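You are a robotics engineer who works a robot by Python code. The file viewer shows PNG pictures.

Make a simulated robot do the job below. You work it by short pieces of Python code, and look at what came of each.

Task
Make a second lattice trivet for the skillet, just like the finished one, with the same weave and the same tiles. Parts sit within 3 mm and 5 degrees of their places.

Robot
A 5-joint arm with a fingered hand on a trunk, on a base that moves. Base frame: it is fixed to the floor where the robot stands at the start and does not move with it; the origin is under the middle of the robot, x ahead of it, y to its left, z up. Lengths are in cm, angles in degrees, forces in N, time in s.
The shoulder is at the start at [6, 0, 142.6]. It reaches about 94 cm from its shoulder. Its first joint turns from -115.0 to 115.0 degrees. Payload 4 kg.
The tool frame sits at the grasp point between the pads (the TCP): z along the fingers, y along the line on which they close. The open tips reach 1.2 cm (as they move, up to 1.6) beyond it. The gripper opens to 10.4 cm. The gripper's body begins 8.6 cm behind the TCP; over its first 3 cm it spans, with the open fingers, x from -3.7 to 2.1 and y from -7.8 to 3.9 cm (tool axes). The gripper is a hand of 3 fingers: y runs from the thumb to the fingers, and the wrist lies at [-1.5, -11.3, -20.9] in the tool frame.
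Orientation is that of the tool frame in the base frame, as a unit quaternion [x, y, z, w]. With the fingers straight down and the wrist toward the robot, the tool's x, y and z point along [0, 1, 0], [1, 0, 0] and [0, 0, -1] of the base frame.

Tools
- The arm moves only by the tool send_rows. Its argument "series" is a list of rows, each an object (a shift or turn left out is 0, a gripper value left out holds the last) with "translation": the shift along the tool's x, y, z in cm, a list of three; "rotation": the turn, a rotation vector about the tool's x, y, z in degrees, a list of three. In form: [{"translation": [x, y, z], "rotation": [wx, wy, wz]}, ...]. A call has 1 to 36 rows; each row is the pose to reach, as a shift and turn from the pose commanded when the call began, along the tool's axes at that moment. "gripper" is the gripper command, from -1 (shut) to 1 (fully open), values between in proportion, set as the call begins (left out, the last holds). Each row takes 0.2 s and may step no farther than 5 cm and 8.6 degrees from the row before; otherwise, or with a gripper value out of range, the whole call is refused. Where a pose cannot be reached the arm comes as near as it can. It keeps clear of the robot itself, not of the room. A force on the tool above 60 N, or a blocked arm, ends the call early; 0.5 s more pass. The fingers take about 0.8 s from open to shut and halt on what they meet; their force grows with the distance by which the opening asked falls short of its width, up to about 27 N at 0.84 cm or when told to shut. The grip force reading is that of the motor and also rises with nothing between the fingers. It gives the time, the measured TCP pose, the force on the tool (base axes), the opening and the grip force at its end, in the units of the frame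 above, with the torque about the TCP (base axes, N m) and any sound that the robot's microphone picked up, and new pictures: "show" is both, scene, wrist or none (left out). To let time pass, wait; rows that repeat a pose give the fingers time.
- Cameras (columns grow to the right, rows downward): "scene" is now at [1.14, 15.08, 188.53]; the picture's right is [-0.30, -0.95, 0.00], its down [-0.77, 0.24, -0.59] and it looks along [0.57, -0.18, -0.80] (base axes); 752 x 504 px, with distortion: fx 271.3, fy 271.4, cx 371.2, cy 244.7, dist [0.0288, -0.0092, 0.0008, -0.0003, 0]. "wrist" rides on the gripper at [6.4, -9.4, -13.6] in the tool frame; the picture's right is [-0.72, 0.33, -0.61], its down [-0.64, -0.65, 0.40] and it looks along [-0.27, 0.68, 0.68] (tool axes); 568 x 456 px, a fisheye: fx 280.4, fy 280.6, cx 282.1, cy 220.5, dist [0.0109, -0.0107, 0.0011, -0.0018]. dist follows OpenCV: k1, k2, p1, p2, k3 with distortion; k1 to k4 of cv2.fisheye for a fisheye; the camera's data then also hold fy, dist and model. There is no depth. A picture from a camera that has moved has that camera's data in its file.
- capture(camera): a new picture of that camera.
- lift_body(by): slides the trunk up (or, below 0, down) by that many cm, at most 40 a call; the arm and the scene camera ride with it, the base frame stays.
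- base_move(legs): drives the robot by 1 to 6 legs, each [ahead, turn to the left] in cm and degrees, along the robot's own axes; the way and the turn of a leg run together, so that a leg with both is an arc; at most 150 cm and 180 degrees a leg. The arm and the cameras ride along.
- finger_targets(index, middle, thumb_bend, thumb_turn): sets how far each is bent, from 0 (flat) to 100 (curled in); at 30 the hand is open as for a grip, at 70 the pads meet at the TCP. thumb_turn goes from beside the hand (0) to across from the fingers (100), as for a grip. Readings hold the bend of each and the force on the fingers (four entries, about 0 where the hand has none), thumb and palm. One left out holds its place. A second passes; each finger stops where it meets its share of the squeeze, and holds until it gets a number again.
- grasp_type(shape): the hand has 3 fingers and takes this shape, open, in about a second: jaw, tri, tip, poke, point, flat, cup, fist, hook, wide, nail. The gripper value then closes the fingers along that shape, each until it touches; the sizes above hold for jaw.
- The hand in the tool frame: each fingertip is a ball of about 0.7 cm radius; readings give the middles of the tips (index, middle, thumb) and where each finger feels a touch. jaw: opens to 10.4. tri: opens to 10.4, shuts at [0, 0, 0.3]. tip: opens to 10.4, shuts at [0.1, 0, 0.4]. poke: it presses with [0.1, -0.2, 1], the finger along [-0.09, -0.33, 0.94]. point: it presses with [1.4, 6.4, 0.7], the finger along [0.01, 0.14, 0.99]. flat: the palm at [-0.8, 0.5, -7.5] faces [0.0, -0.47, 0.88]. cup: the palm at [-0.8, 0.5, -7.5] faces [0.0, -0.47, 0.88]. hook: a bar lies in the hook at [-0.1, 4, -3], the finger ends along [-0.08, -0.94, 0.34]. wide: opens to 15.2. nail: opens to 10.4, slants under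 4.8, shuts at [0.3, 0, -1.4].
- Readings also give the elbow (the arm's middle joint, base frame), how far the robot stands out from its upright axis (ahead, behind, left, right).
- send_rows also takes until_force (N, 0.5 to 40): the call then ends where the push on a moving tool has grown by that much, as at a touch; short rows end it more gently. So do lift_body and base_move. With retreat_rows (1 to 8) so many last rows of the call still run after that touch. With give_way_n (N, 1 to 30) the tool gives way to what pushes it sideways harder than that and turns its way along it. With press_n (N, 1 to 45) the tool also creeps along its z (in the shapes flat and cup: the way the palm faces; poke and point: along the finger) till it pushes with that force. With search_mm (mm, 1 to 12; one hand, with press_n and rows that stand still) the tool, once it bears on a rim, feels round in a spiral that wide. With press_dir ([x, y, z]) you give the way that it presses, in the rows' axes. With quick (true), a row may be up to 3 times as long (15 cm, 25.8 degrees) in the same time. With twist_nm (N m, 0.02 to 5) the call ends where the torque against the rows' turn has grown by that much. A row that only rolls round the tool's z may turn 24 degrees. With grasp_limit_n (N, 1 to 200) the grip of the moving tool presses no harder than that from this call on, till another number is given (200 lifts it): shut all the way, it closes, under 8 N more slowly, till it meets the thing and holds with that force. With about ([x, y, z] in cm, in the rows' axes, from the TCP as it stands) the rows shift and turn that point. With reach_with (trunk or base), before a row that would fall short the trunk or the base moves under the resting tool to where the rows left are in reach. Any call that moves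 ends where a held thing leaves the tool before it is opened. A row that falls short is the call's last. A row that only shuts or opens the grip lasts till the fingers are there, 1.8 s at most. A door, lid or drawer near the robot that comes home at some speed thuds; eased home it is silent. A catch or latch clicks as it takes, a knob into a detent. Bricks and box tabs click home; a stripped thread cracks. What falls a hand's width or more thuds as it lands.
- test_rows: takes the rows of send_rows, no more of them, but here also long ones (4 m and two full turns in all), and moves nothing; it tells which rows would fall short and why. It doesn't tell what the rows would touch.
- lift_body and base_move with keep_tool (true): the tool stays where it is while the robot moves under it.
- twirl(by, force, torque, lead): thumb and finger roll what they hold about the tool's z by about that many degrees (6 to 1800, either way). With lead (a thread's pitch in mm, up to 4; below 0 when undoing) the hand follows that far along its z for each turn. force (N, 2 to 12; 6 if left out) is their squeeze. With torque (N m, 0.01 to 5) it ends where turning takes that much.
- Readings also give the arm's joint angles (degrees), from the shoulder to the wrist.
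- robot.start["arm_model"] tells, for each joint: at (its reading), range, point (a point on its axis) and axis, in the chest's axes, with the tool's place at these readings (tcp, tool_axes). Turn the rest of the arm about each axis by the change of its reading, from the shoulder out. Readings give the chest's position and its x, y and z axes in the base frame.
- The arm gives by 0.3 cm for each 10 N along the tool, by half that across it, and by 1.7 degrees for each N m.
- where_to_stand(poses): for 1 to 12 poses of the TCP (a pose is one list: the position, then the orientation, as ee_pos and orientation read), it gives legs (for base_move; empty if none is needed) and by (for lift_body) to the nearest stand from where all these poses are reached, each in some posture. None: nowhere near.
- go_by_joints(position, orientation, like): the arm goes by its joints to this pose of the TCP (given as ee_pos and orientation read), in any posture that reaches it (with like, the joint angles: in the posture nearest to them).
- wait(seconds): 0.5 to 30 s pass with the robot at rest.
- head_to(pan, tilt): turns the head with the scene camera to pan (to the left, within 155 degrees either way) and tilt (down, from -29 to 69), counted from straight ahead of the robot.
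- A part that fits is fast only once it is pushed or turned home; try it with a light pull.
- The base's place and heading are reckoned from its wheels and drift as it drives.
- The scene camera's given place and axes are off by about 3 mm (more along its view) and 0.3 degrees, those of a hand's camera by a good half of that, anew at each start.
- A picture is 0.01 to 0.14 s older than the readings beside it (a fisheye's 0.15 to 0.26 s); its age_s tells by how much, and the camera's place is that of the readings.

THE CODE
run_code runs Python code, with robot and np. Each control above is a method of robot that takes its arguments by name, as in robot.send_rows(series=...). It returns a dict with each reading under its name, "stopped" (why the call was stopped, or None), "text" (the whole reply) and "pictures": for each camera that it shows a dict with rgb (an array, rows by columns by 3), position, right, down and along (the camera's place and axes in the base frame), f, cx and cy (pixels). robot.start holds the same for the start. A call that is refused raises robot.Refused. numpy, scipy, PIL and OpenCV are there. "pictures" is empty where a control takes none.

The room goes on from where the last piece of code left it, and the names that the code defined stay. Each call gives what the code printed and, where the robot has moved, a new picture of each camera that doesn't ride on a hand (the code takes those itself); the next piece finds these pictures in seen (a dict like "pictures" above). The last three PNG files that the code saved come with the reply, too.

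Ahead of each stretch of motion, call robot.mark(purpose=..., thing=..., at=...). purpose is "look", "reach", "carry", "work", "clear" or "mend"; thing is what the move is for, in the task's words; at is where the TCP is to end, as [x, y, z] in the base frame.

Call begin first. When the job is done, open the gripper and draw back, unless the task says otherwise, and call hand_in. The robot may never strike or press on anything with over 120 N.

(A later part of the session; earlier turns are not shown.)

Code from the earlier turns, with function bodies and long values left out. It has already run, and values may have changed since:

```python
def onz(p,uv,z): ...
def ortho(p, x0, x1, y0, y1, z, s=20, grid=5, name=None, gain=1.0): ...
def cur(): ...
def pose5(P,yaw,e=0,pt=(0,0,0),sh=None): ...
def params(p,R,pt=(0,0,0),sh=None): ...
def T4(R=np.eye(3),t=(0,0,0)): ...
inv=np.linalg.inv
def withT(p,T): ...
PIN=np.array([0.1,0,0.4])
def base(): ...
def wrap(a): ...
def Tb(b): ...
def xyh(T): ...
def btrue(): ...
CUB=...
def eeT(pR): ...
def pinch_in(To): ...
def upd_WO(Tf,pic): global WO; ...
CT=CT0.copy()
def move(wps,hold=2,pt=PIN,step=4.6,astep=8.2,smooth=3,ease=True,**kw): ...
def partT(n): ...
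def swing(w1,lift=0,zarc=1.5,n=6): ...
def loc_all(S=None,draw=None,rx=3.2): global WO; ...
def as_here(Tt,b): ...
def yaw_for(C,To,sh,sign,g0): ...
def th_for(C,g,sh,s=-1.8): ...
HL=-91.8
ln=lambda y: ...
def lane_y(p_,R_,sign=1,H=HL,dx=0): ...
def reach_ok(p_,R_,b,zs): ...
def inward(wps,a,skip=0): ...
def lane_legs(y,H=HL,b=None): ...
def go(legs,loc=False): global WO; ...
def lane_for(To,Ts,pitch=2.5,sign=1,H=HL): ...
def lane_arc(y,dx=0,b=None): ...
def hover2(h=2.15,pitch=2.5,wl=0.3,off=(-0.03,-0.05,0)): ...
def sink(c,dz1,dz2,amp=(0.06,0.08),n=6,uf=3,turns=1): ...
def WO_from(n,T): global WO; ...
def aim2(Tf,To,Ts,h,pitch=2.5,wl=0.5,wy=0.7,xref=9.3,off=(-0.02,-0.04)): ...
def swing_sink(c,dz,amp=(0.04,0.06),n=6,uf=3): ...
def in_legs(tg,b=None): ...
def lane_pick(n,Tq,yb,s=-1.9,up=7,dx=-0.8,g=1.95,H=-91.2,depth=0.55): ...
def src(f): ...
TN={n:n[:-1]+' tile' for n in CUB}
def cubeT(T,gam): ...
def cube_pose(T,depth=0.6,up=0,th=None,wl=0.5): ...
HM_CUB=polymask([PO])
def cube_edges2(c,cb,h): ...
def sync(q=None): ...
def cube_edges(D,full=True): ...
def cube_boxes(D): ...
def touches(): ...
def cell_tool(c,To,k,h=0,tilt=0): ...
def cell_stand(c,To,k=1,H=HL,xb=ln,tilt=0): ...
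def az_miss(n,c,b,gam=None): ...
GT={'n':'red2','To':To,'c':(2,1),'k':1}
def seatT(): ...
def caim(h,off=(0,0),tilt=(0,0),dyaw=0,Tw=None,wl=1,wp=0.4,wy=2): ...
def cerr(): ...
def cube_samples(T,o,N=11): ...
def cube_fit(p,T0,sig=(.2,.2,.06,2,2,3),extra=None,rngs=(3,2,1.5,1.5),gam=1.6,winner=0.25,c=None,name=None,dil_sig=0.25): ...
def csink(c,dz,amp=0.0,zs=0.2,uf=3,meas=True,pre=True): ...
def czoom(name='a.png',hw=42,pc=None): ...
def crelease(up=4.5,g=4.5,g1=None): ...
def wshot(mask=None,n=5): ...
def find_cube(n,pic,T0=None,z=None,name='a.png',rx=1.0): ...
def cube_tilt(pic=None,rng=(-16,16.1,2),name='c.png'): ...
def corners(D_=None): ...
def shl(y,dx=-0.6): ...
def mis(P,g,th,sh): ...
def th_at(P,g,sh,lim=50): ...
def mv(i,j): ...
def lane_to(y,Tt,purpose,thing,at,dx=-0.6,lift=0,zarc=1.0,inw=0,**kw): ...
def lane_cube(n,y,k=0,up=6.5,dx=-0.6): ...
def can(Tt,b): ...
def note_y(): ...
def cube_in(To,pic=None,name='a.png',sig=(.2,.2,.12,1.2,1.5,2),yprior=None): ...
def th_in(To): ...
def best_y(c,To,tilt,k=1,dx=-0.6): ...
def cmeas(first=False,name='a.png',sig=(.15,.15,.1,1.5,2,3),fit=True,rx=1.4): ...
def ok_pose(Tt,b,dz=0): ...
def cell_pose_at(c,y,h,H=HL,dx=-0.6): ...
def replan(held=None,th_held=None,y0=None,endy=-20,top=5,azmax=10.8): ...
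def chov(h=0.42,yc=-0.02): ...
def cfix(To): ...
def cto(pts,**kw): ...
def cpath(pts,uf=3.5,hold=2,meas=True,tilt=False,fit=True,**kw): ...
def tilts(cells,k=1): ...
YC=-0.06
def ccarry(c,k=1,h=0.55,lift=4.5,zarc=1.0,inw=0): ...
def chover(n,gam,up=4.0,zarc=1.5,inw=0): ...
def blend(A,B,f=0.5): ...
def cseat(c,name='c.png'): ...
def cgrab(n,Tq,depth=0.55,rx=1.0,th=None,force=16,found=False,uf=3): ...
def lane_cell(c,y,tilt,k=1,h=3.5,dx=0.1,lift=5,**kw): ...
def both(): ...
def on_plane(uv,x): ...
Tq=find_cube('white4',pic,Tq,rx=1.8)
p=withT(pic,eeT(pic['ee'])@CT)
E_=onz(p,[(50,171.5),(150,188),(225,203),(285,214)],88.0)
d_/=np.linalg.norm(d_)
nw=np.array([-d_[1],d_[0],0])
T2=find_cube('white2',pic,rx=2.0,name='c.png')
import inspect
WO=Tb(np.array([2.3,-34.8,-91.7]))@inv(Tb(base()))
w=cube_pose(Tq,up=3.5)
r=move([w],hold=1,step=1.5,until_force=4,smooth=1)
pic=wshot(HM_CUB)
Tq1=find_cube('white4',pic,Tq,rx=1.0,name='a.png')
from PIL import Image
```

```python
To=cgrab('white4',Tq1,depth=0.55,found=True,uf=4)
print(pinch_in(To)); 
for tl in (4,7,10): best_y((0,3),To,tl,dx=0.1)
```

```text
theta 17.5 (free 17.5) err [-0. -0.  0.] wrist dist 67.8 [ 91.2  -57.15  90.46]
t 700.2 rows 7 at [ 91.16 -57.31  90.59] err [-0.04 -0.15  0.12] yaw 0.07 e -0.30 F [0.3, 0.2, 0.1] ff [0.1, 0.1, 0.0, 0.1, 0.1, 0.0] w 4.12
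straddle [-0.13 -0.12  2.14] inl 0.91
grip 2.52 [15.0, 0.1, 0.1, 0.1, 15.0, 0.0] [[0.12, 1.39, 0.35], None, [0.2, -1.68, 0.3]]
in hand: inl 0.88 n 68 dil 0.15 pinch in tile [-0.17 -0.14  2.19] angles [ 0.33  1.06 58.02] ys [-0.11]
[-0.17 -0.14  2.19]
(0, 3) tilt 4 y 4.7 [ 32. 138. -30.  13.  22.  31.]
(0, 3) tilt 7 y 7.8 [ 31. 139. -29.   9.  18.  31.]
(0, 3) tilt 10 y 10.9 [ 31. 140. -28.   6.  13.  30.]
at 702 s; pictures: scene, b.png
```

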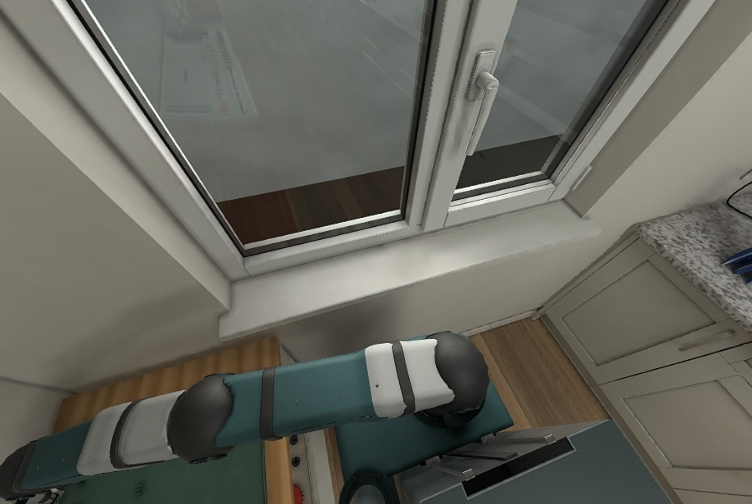

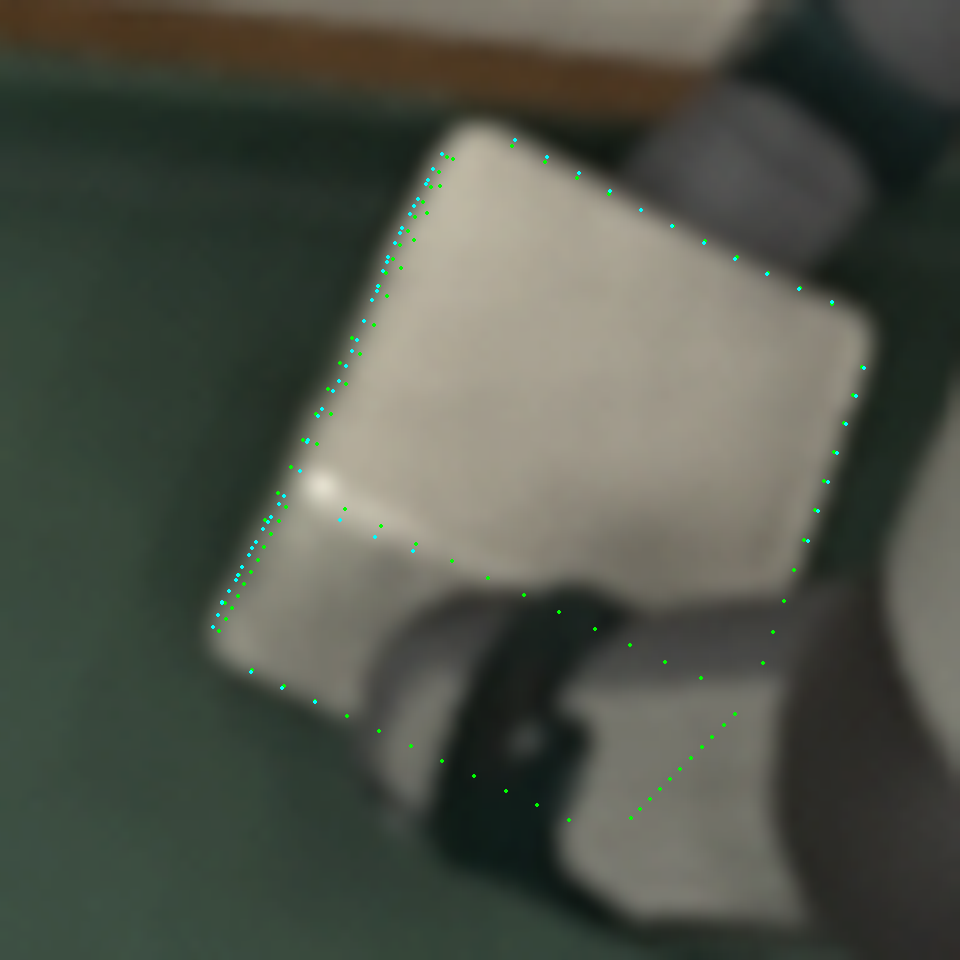

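```python
for y,tl in ((5,4.3),(6.5,5.7),(8,7.2)):
    p_,R_=cell_tool((0,3),GT['To'],1,h=3.5,tilt=tl)
    b=np.array([ln(y)+0.1,y,HL]); Th=as_here(T4(R_,p_),b); w=params(Th[:3,3],Th[:3,:3],PIN); print(y,tl,w, 'az_rel',wrap(w[3]-base()[2]))
    try: print(th_at('white2',y))
    except Exception as e: print(e)
print(params(*cur(),PIN))
```

```text
5 4.3 (array([ 54.64, -32.33,  96.8 ]), np.float64(-13.577321323801073), np.float64(40.314949707384244), np.float64(8.731808955631317), np.float64(30.700852444351188)) az_rel 104.83180895563135
th_at() missing 1 required positional argument: 'sh'
6.5 5.7 (array([ 54.49, -33.77,  96.8 ]), np.float64(-13.114916971501543), np.float64(39.974608447487114), np.float64(6.985242137690017), np.float64(30.46319174508859)) az_rel 103.08524213768999
th_at() missing 1 required positional argument: 'sh'
8 7.2 (array([ 54.34, -35.2 ,  96.8 ]), np.float64(-12.570329866036474), np.float64(39.652204292429), np.float64(5.293701775005474), np.float64(30.263658150911926)) az_rel 101.39370177500547
th_at() missing 1 required positional argument: 'sh'
(array([ 91.17, -57.52,  90.67]), np.float64(-40.286426017030124), np.float64(40.937613230887585), np.float64(-13.47207953847949), np.float64(67.91040929313435))
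at 702 s; pictures: none, as the robot has not moved
```

```python
lane_cell((0,3),8.0,7.2)
corners()
```

```text
arc [-42.77   0.88] [  3.25   8.   -90.82]
t 705.6 rows 14 at [ 54.32 -35.74  96.47] err [-0.02  0.19 -0.33] yaw -0.27 e 0.28 F [0.5, 0.4, -0.7] ff [14.8, 0.0, 0.0, 0.1, 14.8, 0.0] w 2.45
legs [[-42.8, 0.9]] stopped None plan [  3.24   8.   -90.82] odo [  4.23   6.98 -91.4 ]
loc score 0.41 inl 0.55 base true [  3.77   7.44 -91.31]
in hand: inl 1.00 n 47 dil 0.37 pinch in tile [-0.19 -0.12  2.24] angles [-0.46  6.13 82.01] ys [-0.11 -0.07]
frame: score 0.80 inl 0.80 n 1078 odo [65.04 12.11 89.23] [-0.05 -0.   -6.89]
tile vs cell: bottom x -0.63 y -0.25 above slats 2.98 | tilt x -0.5 y 6.1 yaw -1.1
base true [  4.28   7.19 -91.21] frame z 89.23
bottom corners [[0.92, 1.25, 2.81], [0.86, -1.81, 2.83], [-2.18, -1.75, 3.16], [-2.13, 1.3, 3.13]] pinch [-0.59 -0.36  7.19]
at 708 s; pictures: scene, a.png
```

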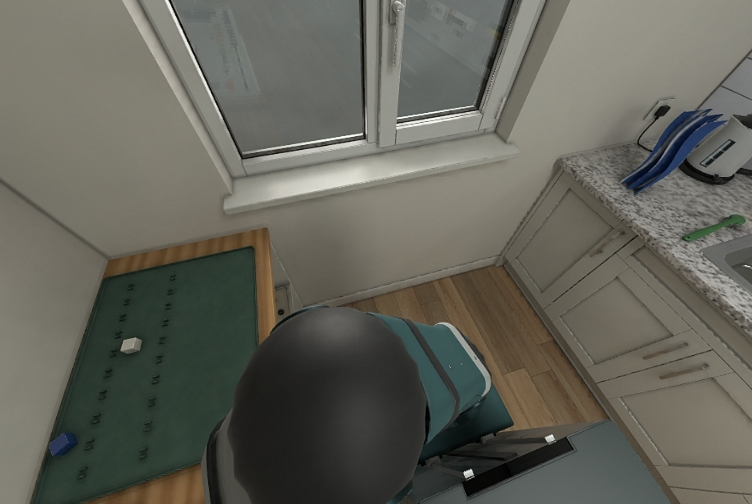

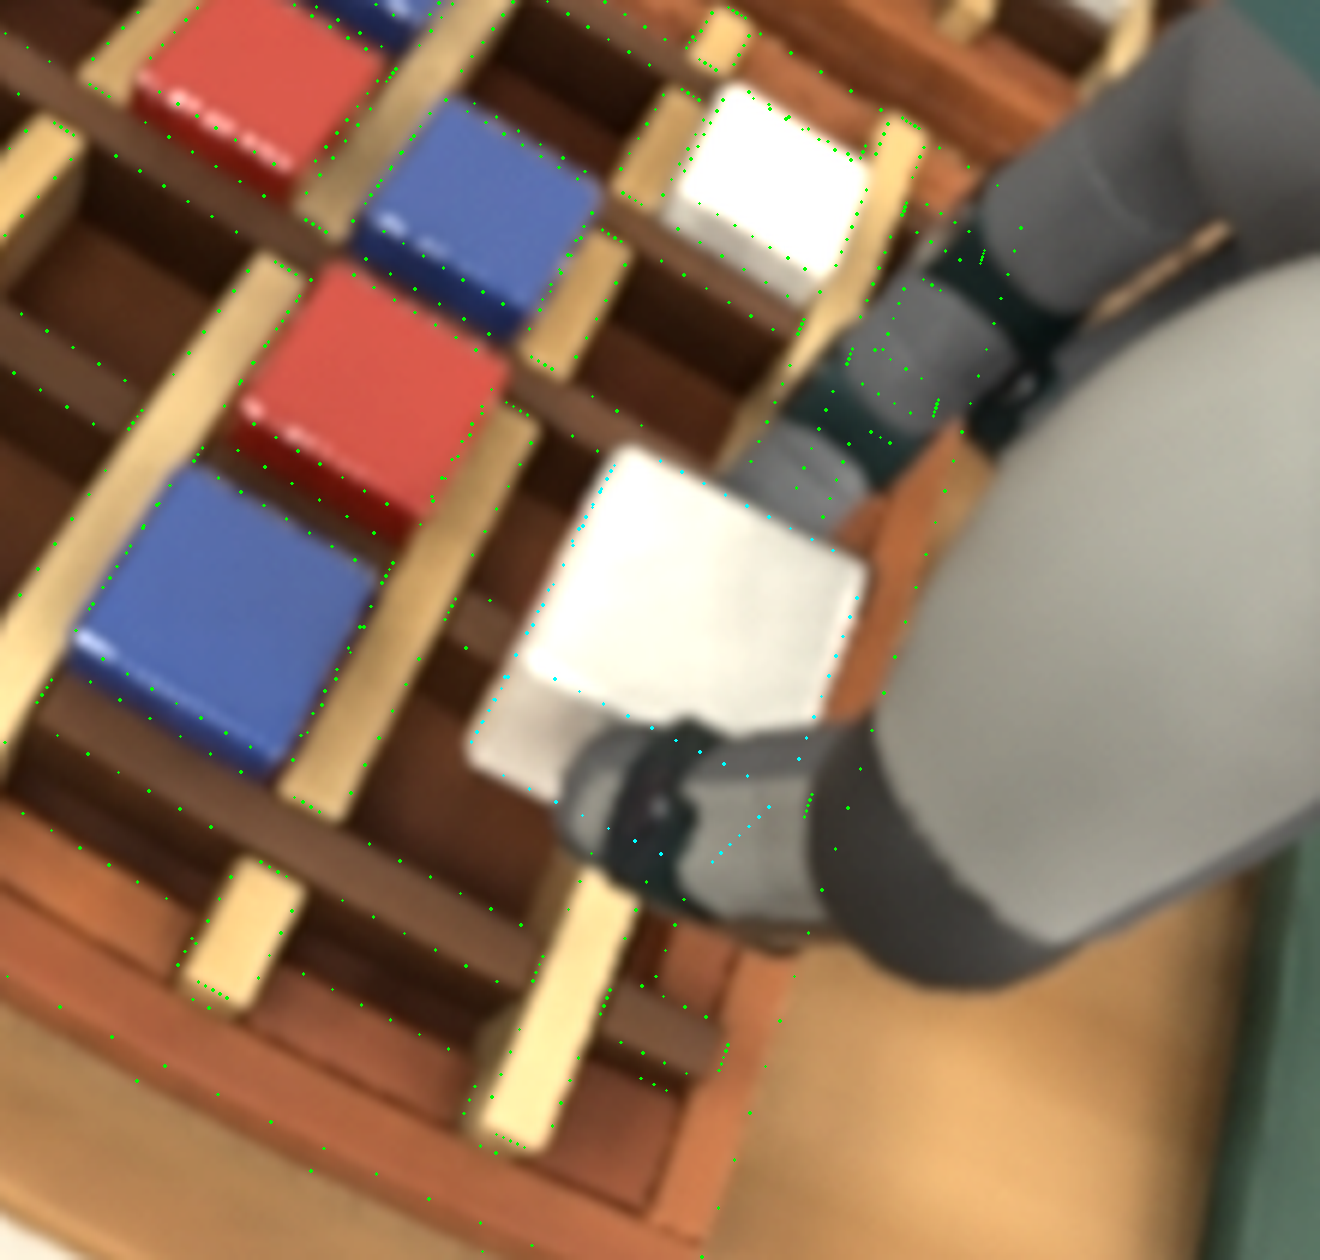

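```python
print(YC); chov(h=0.55,yc=YC); both()
```

```text
-0.06
aim: tilt x -0.0 y 6.4 yaw -0.0, wrist dist 30.6
t 710.4 rows 6 at [58.4   6.84 94.  ] err [-0.12  0.06  0.01] yaw 0.10 e 0.12 F [0.0, -0.5, 0.0] ff [14.4, 0.1, 0.1, 0.1, 14.4, 0.0] w 2.46
in hand: inl 1.00 n 48 dil 0.35 pinch in tile [-0.21 -0.12  2.23] angles [ 0.11  5.79 82.02] ys [-0.11 -0.07 -0.11]
frame: score 0.79 inl 0.76 n 1078 odo [65.03 12.44 89.19] [ 0.03  0.03 -6.78]
tile vs cell: bottom x -0.24 y -0.13 above slats 0.53 | tilt x 0.1 y 5.8 yaw -1.2
bottom corners [[1.32, 1.37, 0.37], [1.25, -1.69, 0.37], [-1.79, -1.63, 0.68], [-1.73, 1.43, 0.69]] pinch [-0.22 -0.25  4.73]
by To0 [-0.32 -0.1   0.58] [0.29 7.08 0.87]
by To1 [-0.28 -0.13  0.53] [-0.06  6.42 -0.09]
in hand: inl 1.00 n 48 dil 0.34 pinch in tile [-0.21 -0.12  2.23] angles [ 0.29  5.76 81.98] ys [-0.11 -0.07 -0.11]
at 710 s; pictures: scene, a.png, c.png, b.png
```

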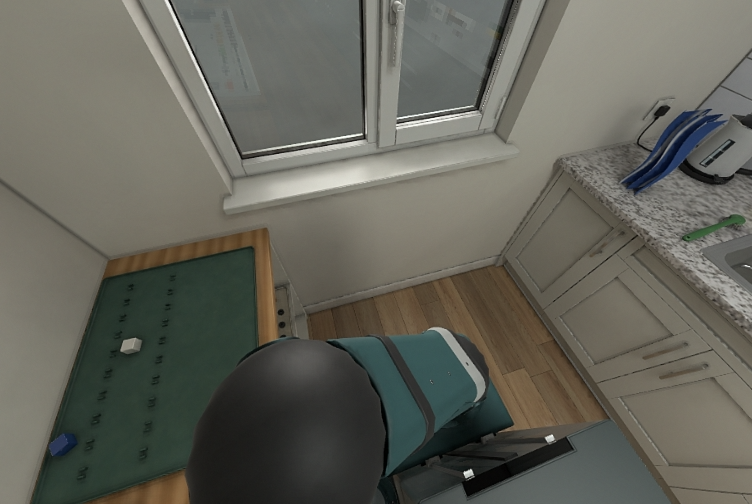

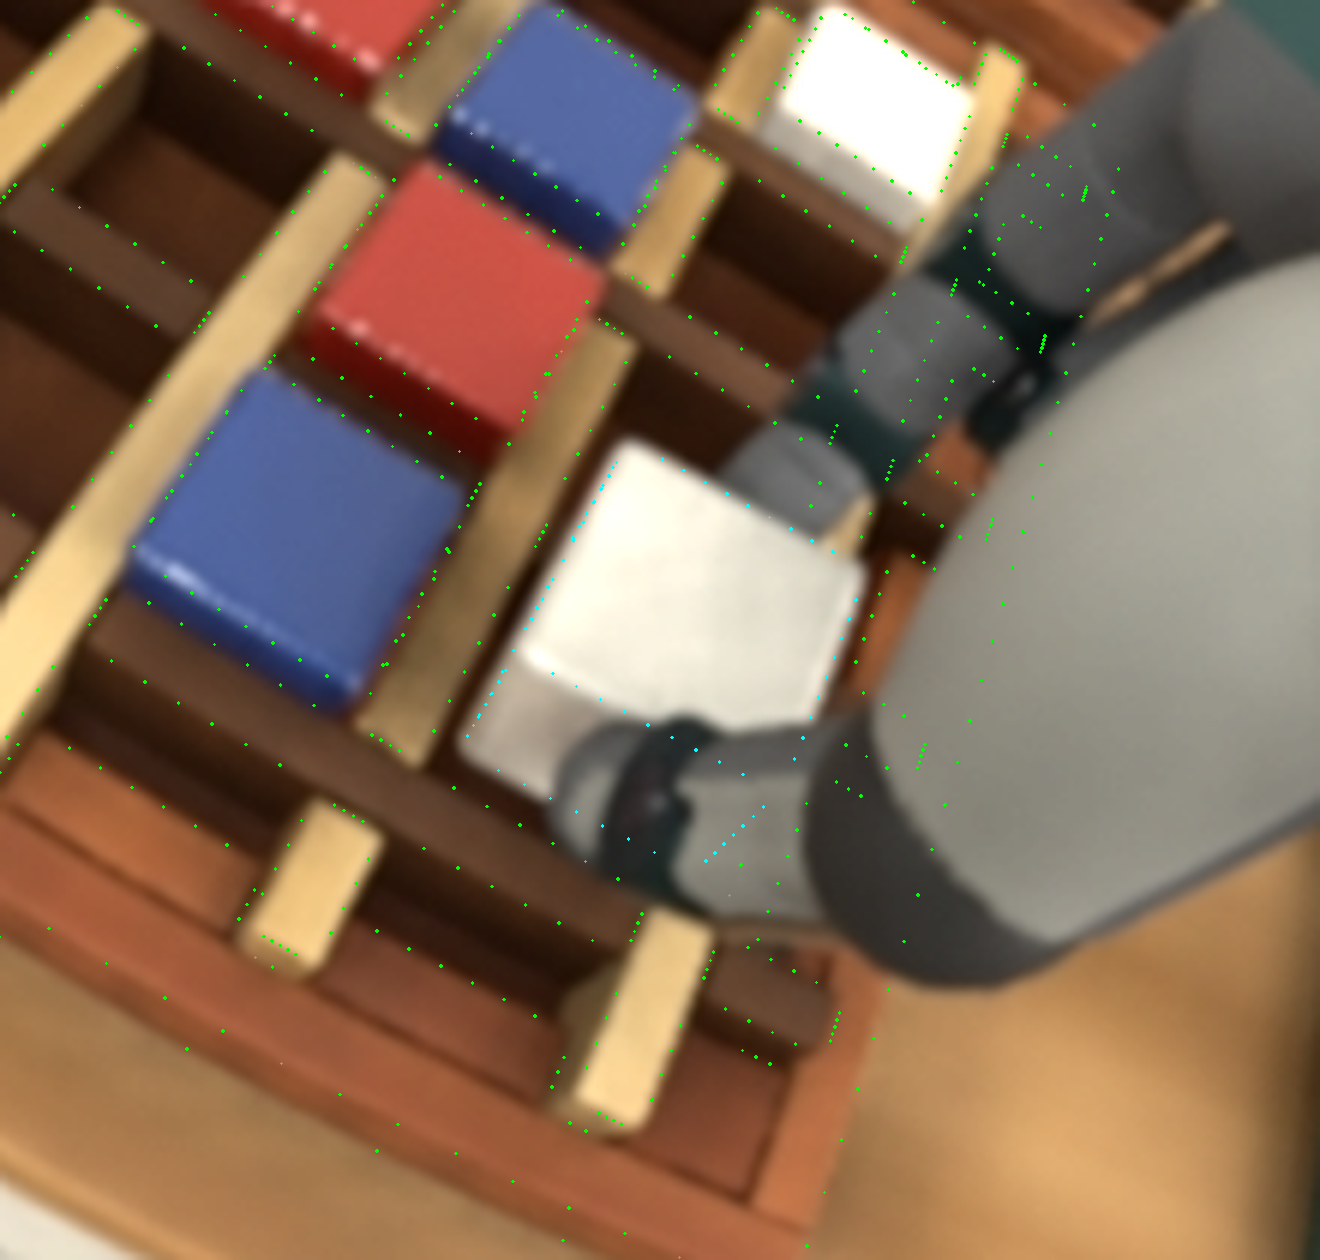

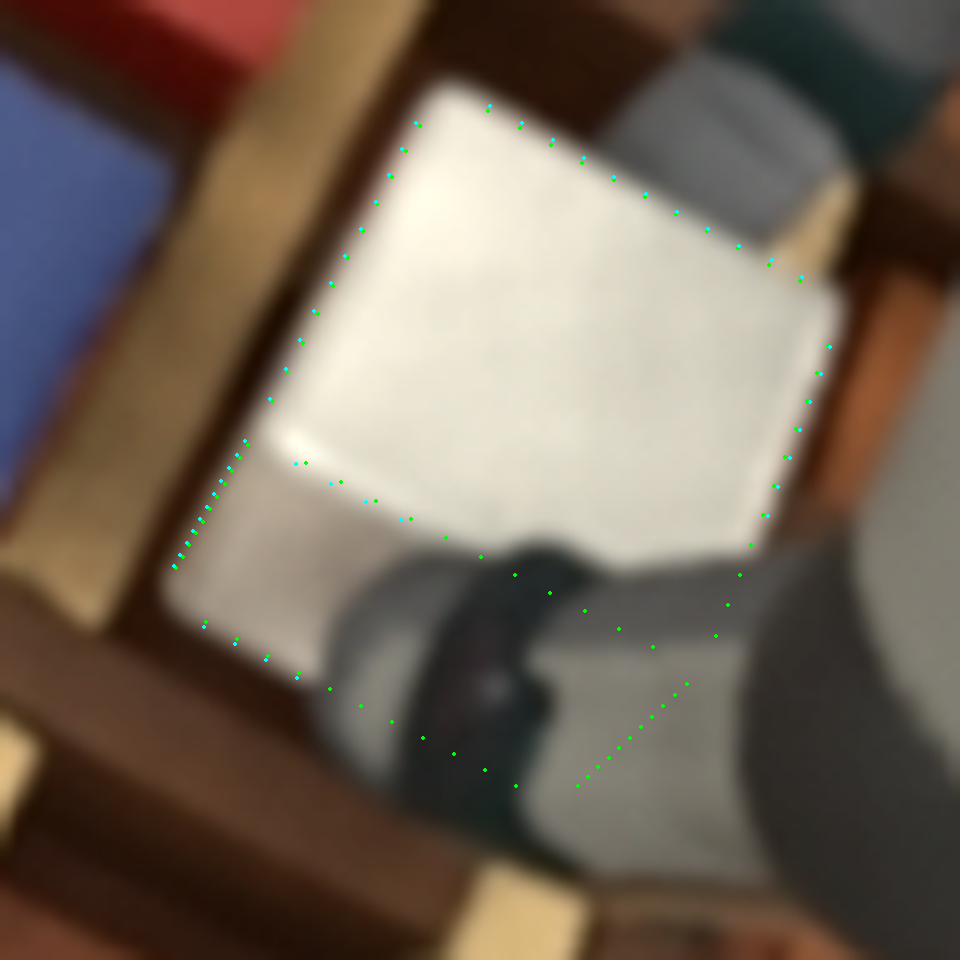

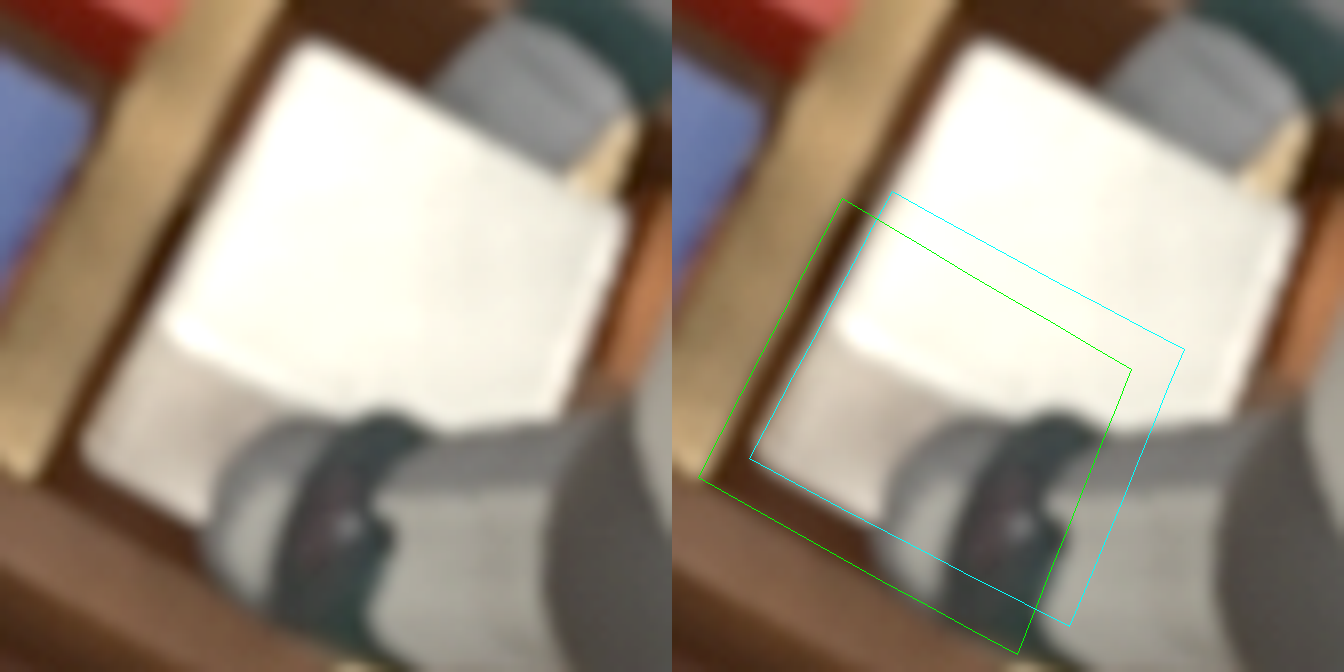

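```python
cfix(blend(GT['To0'],GT['To'],0.6))
robot.mark(purpose='carry',thing=TN[GT['n']],at=list(params(*cur(),PIN)[0]-[0,0,1.3]))
cto([(-0.09,-0.06,0.36),(-0.08,-0.07,0.14)],fit=False,uf=3); czoom()
```

```text
tile vs cell: bottom x -0.27 y -0.12 above slats 0.55 | tilt x 0.2 y 6.3 yaw -0.4
bottom corners [[1.26, 1.4, 0.38], [1.24, -1.66, 0.38], [-1.8, -1.64, 0.71], [-1.78, 1.42, 0.72]] pinch [-0.22 -0.25  4.73]
t 711.4 moved [-0.05  0.06 -0.33] z 93.59 F [-0.09, 0.29, -0.63] ff [14.5, 0.0, 0.0, 0.0, 14.4, 0.0] w 2.46
frame: score 0.79 inl 0.75 n 1047 odo [65.05 12.42 89.26] [-0.14  0.11 -6.84]
tile vs cell: bottom x 0.00 y 0.04 above slats 0.14 | tilt x 0.2 y 6.1 yaw -0.2
moved in cell axes [ 0.27  0.15 -0.41] asked [ 0.19  0.05 -0.41]
bottom corners [[1.53, 1.56, -0.01], [1.52, -1.5, -0.03], [-1.53, -1.49, 0.3], [-1.51, 1.57, 0.31]] pinch [ 0.04 -0.1   4.33]
at 711 s; pictures: scene, a.png
```

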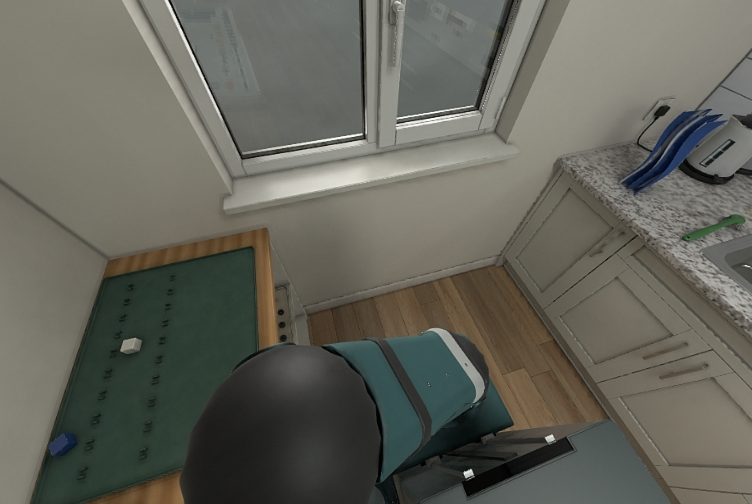

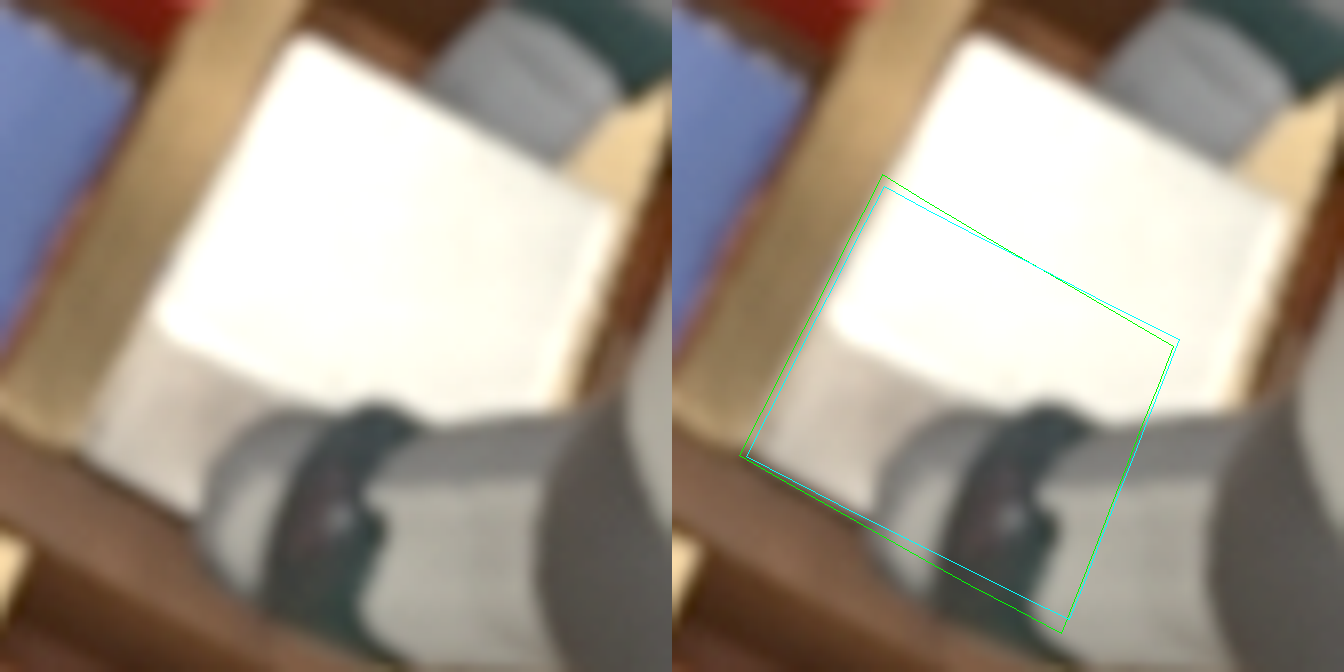

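```python
cto([(-0.01,-0.03,0.09),(0.01,-0.04,0),(0.05,-0.05,-0.14),(0.05,-0.05,-0.32),(0.01,-0.06,-0.55),(-0.04,-0.06,-0.78)],fit=False,uf=3); czoom()
```

```text
t 713.2 moved [ 0.04 -0.21 -0.77] z 92.84 F [0.04, 0.05, -0.43] ff [15.8, 0.0, 0.1, 0.0, 15.7, 0.0] w 2.5
frame: score 0.79 inl 0.79 n 1025 odo [65.11 12.24 89.18] [-0.17  0.14 -6.8 ]
tile vs cell: bottom x -0.06 y -0.07 above slats -0.64 | tilt x 0.2 y 6.2 yaw -0.3
moved in cell axes [-0.06 -0.11 -0.78] asked [-0.04 -0.1  -0.92]
bottom corners [[1.47, 1.45, -0.8], [1.46, -1.61, -0.81], [-1.59, -1.6, -0.48], [-1.57, 1.46, -0.47]] pinch [-0.02 -0.21  3.54]
at 713 s; pictures: scene, a.png
```

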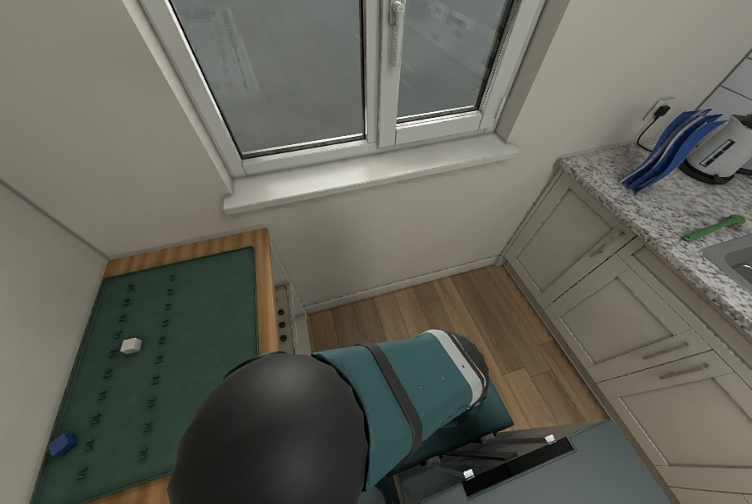

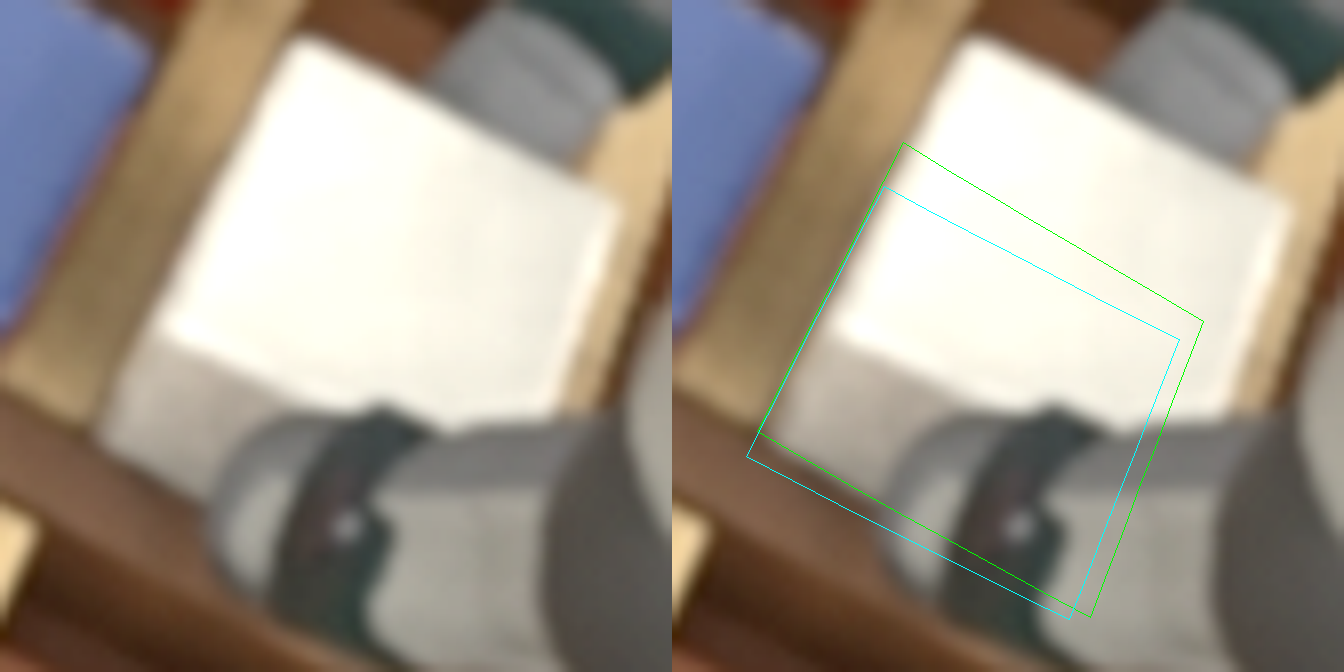

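```python
pic=crelease()
```

```text
base true [  4.2    7.11 -91.3 ] frame z 89.18
t 714.5 None w 4.58 gf 0.0 ff [0.1, 0.1, 0.1, 0.0, 0.1, 0.1] tips [[0.01, 2.98, 0.38], [-0.95, -0.46, -4.85], [0.01, -3.07, 0.34]] F [-0.05, -0.01, -0.16]
t 715.8 rows 4 at [58.8   6.93 97.16] err [ 0.16 -0.01 -0.1 ] yaw -0.08 e 0.14 F [-0.6, 0.5, 1.4] ff [0.1, 0.0, 0.1, 0.1, 0.1, 0.0] w 4.58
frame: score 0.80 inl 0.79 n 1126 odo [65.09 12.21 89.3 ] [-0.15  0.16 -6.81]
base true [  4.22   7.13 -91.29] frame z 89.30
tile (2, 1) offset [0.   0.01 0.  ] angles [-0.41 -0.85  0.07] score 0.82 inl 0.71 n 28
tile (3, 3) offset [0.   0.01 0.09] angles [-0.25 -0.59  0.26] score 0.89 inl 0.96 n 25
tile (2, 2) offset [-0.   -0.01  0.22] angles [ 0.12 -0.93  0.05] score 0.89 inl 0.96 n 28
tile (3, 0) offset [ 0.   -0.02  0.07] angles [ 0.41 -0.72  0.01] score 0.96 inl 1.00 n 28
tile (3, 1) offset [ 0.   -0.04  0.1 ] angles [ 0.83 -0.73 -0.12] score 0.83 inl 0.86 n 28
tile (0, 2) offset [-0.01  0.04  0.05] angles [-0.63 -0.43  0.16] score 0.91 inl 1.00 n 28
tile (1, 2) offset [-0.01 -0.01  0.22] angles [ 0.12 -0.68 -0.04] score 0.80 inl 0.93 n 28
tile (0, 3) offset [-0.02 -0.04  0.18] angles [ 0.78 -0.42  0.33] score 0.97 inl 1.00 n 18
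at 716 s; pictures: scene, c.png
```

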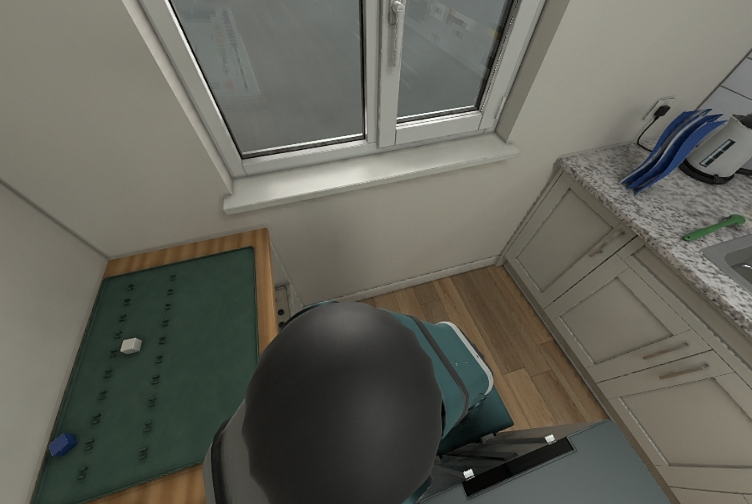

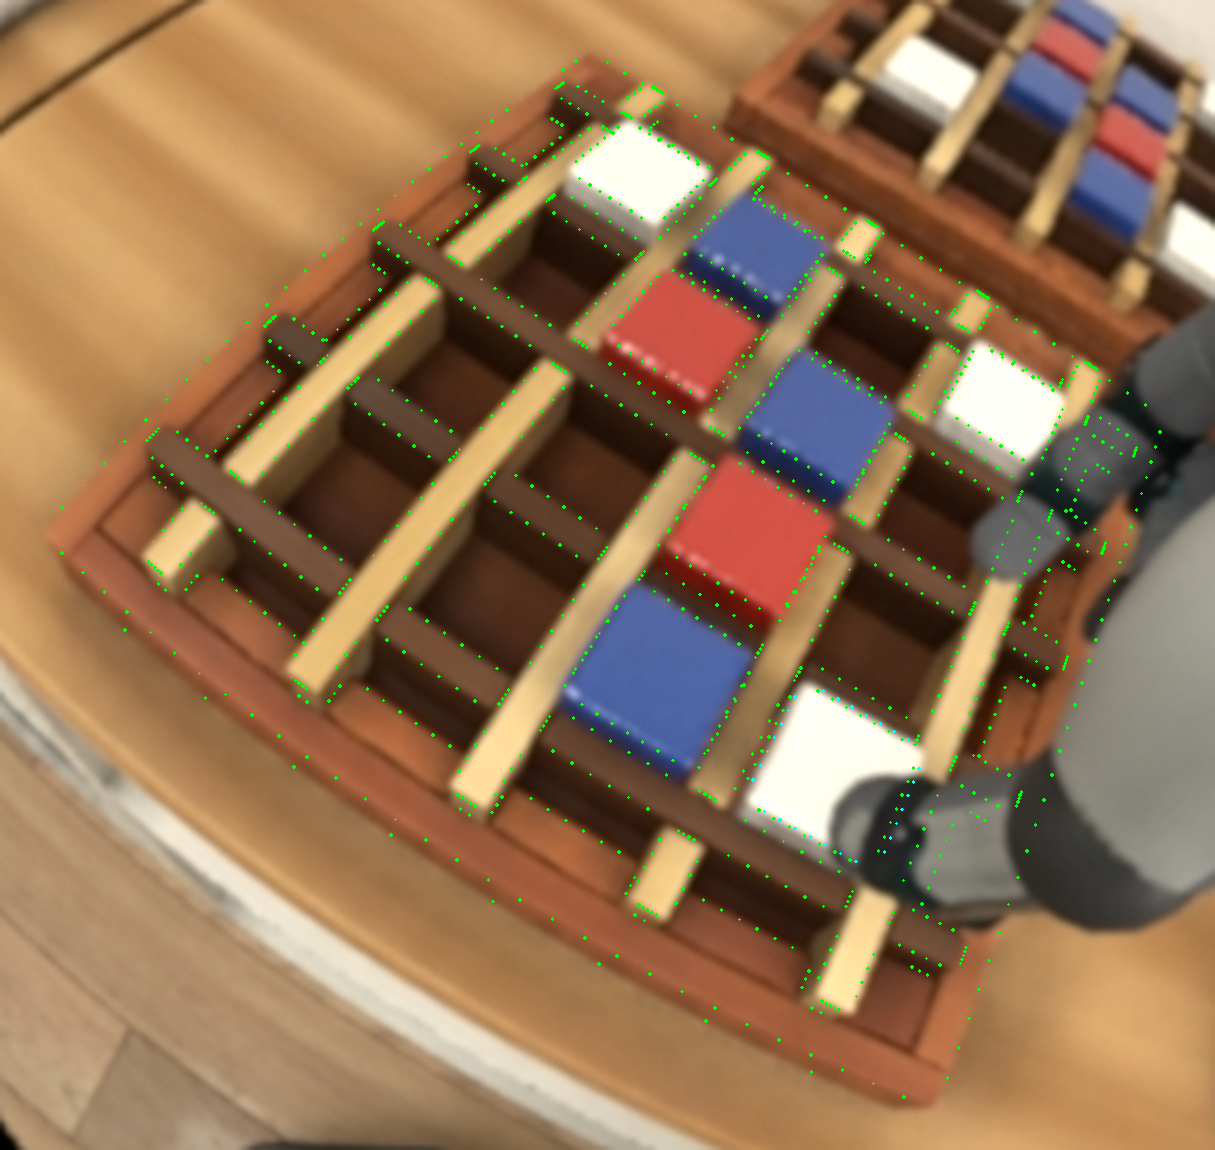

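```python
Tq=cubeT(partT('white2'),-5+xyh(inv(WO))[2]); w=cube_pose(Tq,up=4); w0=cube_pose(Tq)
print(w0, params(*cur(),PIN))
p_,R_=pose5(*w0,PIN); print(ok_pose(WO@T4(R_,p_),btrue()))
# where the tile will go
To_pred=inv(eeT((p_,R_)))@Tq
for tl in (-8,-5.5,-3,0,4): best_y((0,0),To_pred,tl,dx=0.1)
```

```text
theta -17.8 (free -17.8) err [ 0.  0. -0.] wrist dist 65.7 [ 82.41 -42.94  90.41]
theta -17.8 (free -17.8) err [ 0.  0. -0.] wrist dist 66.2 [ 82.41 -42.94  90.41]
(array([ 82.41, -42.94,  90.41]), np.float64(-6.236827312817212), np.float64(43.149538167049734)) (array([58.77,  6.85, 97.23]), np.float64(-12.105117962192963), np.float64(39.21317441595198), np.float64(5.772431082293975), np.float64(30.490284227113168))
True
(0, 0) tilt -8 y 41.5 [ 32. 138. -29. -17. -15.  31.]
(0, 0) tilt -5.5 y 44.0 [ 32. 138. -29. -20. -19.  31.]
(0, 0) tilt -3 y 46.6 [ 33. 137. -30. -22. -22.  32.]
(0, 0) tilt 0 y 49.6 [ 33. 135. -30. -26. -26.  33.]
(0, 0) tilt 4 y 53.6 [ 35. 133. -31. -29. -32.  34.]
at 716 s; pictures: scene
```

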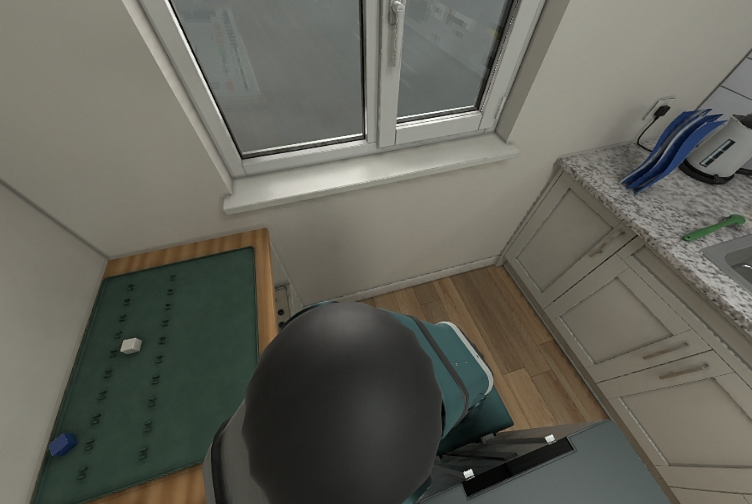

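```python
Tq=chover('white2',-5)
pic=wshot(HM_CUB); Tq1=find_cube('white2',pic,Tq,rx=1.5,name='a.png')
Image.fromarray(pic['rgb'].astype(np.uint8)).resize((1136,912)).save('b.png')
```

```text
theta -17.8 (free -17.8) err [ 0.  0. -0.] wrist dist 65.7 [ 82.41 -42.94  90.41]
t 719.4 rows 16 at [ 82.41 -42.81  94.24] err [ 0.    0.13 -0.17] yaw 0.25 e 0.01 F [-0.6, 0.1, -0.1] ff [0.1, 0.1, 0.1, 0.0, 0.0, 0.0] w 4.58
white2 score 0.85 inl 0.94 n 71 [ 82.46 -42.51  88.51] [-0.06  0.02 80.52] moved [0.43 0.02 0.15]
  on the mat: [ 82.54 -42.63  88.4 ] yaw 80.9 inl 0.94 n 98 true [ 73.31 -36.    85.39]
at 719 s; pictures: scene, a.png, b.png
```

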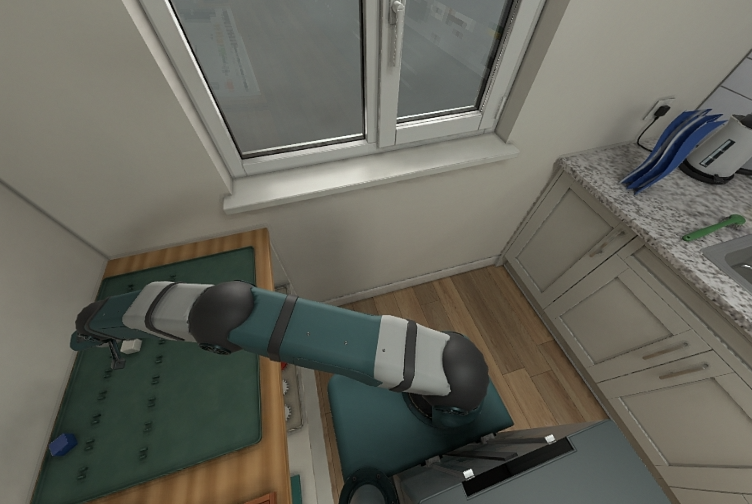

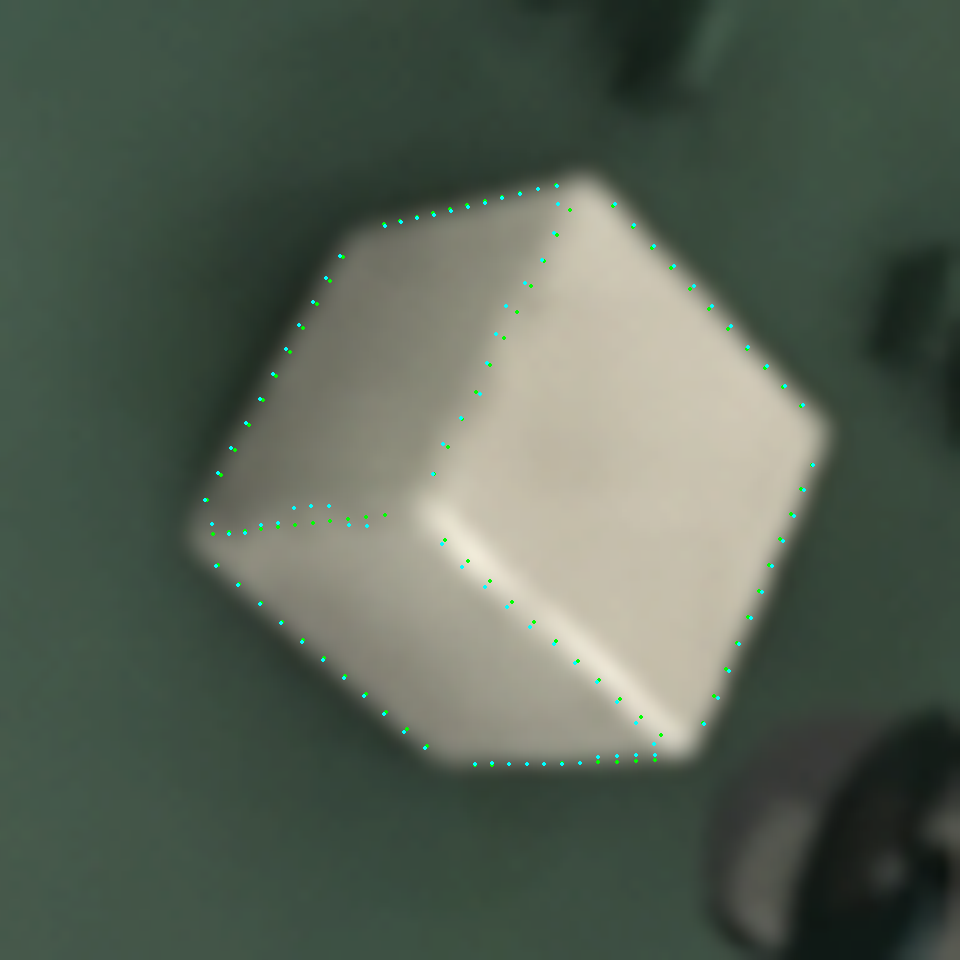

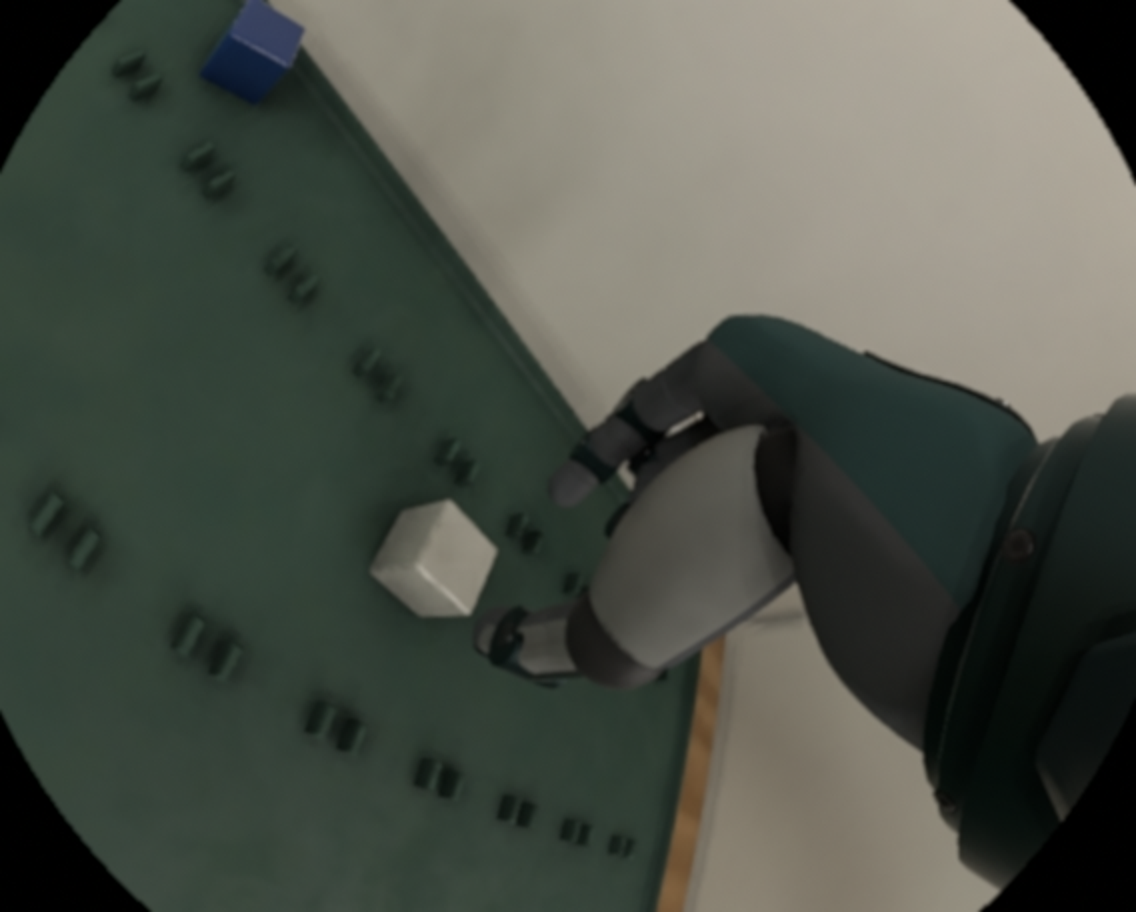

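```python
To=cgrab('white2',Tq1,depth=0.55,found=True,uf=3)
for tl in (-7,-5.5,-4): best_y((0,0),To,tl,dx=0.1)
```

```text
theta -17.9 (free -17.9) err [ 0.  0. -0.] wrist dist 66.1 [ 82.54 -42.63  90.5 ]
t 721.7 rows 8 at [ 82.24 -42.7   90.32] err [-0.3  -0.07 -0.18] yaw -0.20 e 0.16 F [0.6, 0.4, 0.0] ff [0.0, 0.1, 0.0, 0.0, 0.1, 0.0] w 4.58
straddle [-0.03  0.07  1.98] inl 1.00
grip 2.59 [14.5, 0.0, 0.0, 0.0, 14.5, 0.1] [[-0.03, 1.33, 0.31], None, [0.0, -1.72, 0.33]]
in hand: inl 1.00 n 60 dil 0.34 pinch in tile [ 0.06 -0.21  2.  ] angles [-0.44  0.16 79.86] ys [-0.19]
(0, 0) tilt -7 y 41.9 [ 32. 138. -29. -17. -17.  31.]
(0, 0) tilt -5.5 y 43.5 [ 32. 137. -29. -19. -19.  32.]
(0, 0) tilt -4 y 45.0 [ 32. 137. -29. -21. -21.  32.]
at 724 s; pictures: scene, b.png
```

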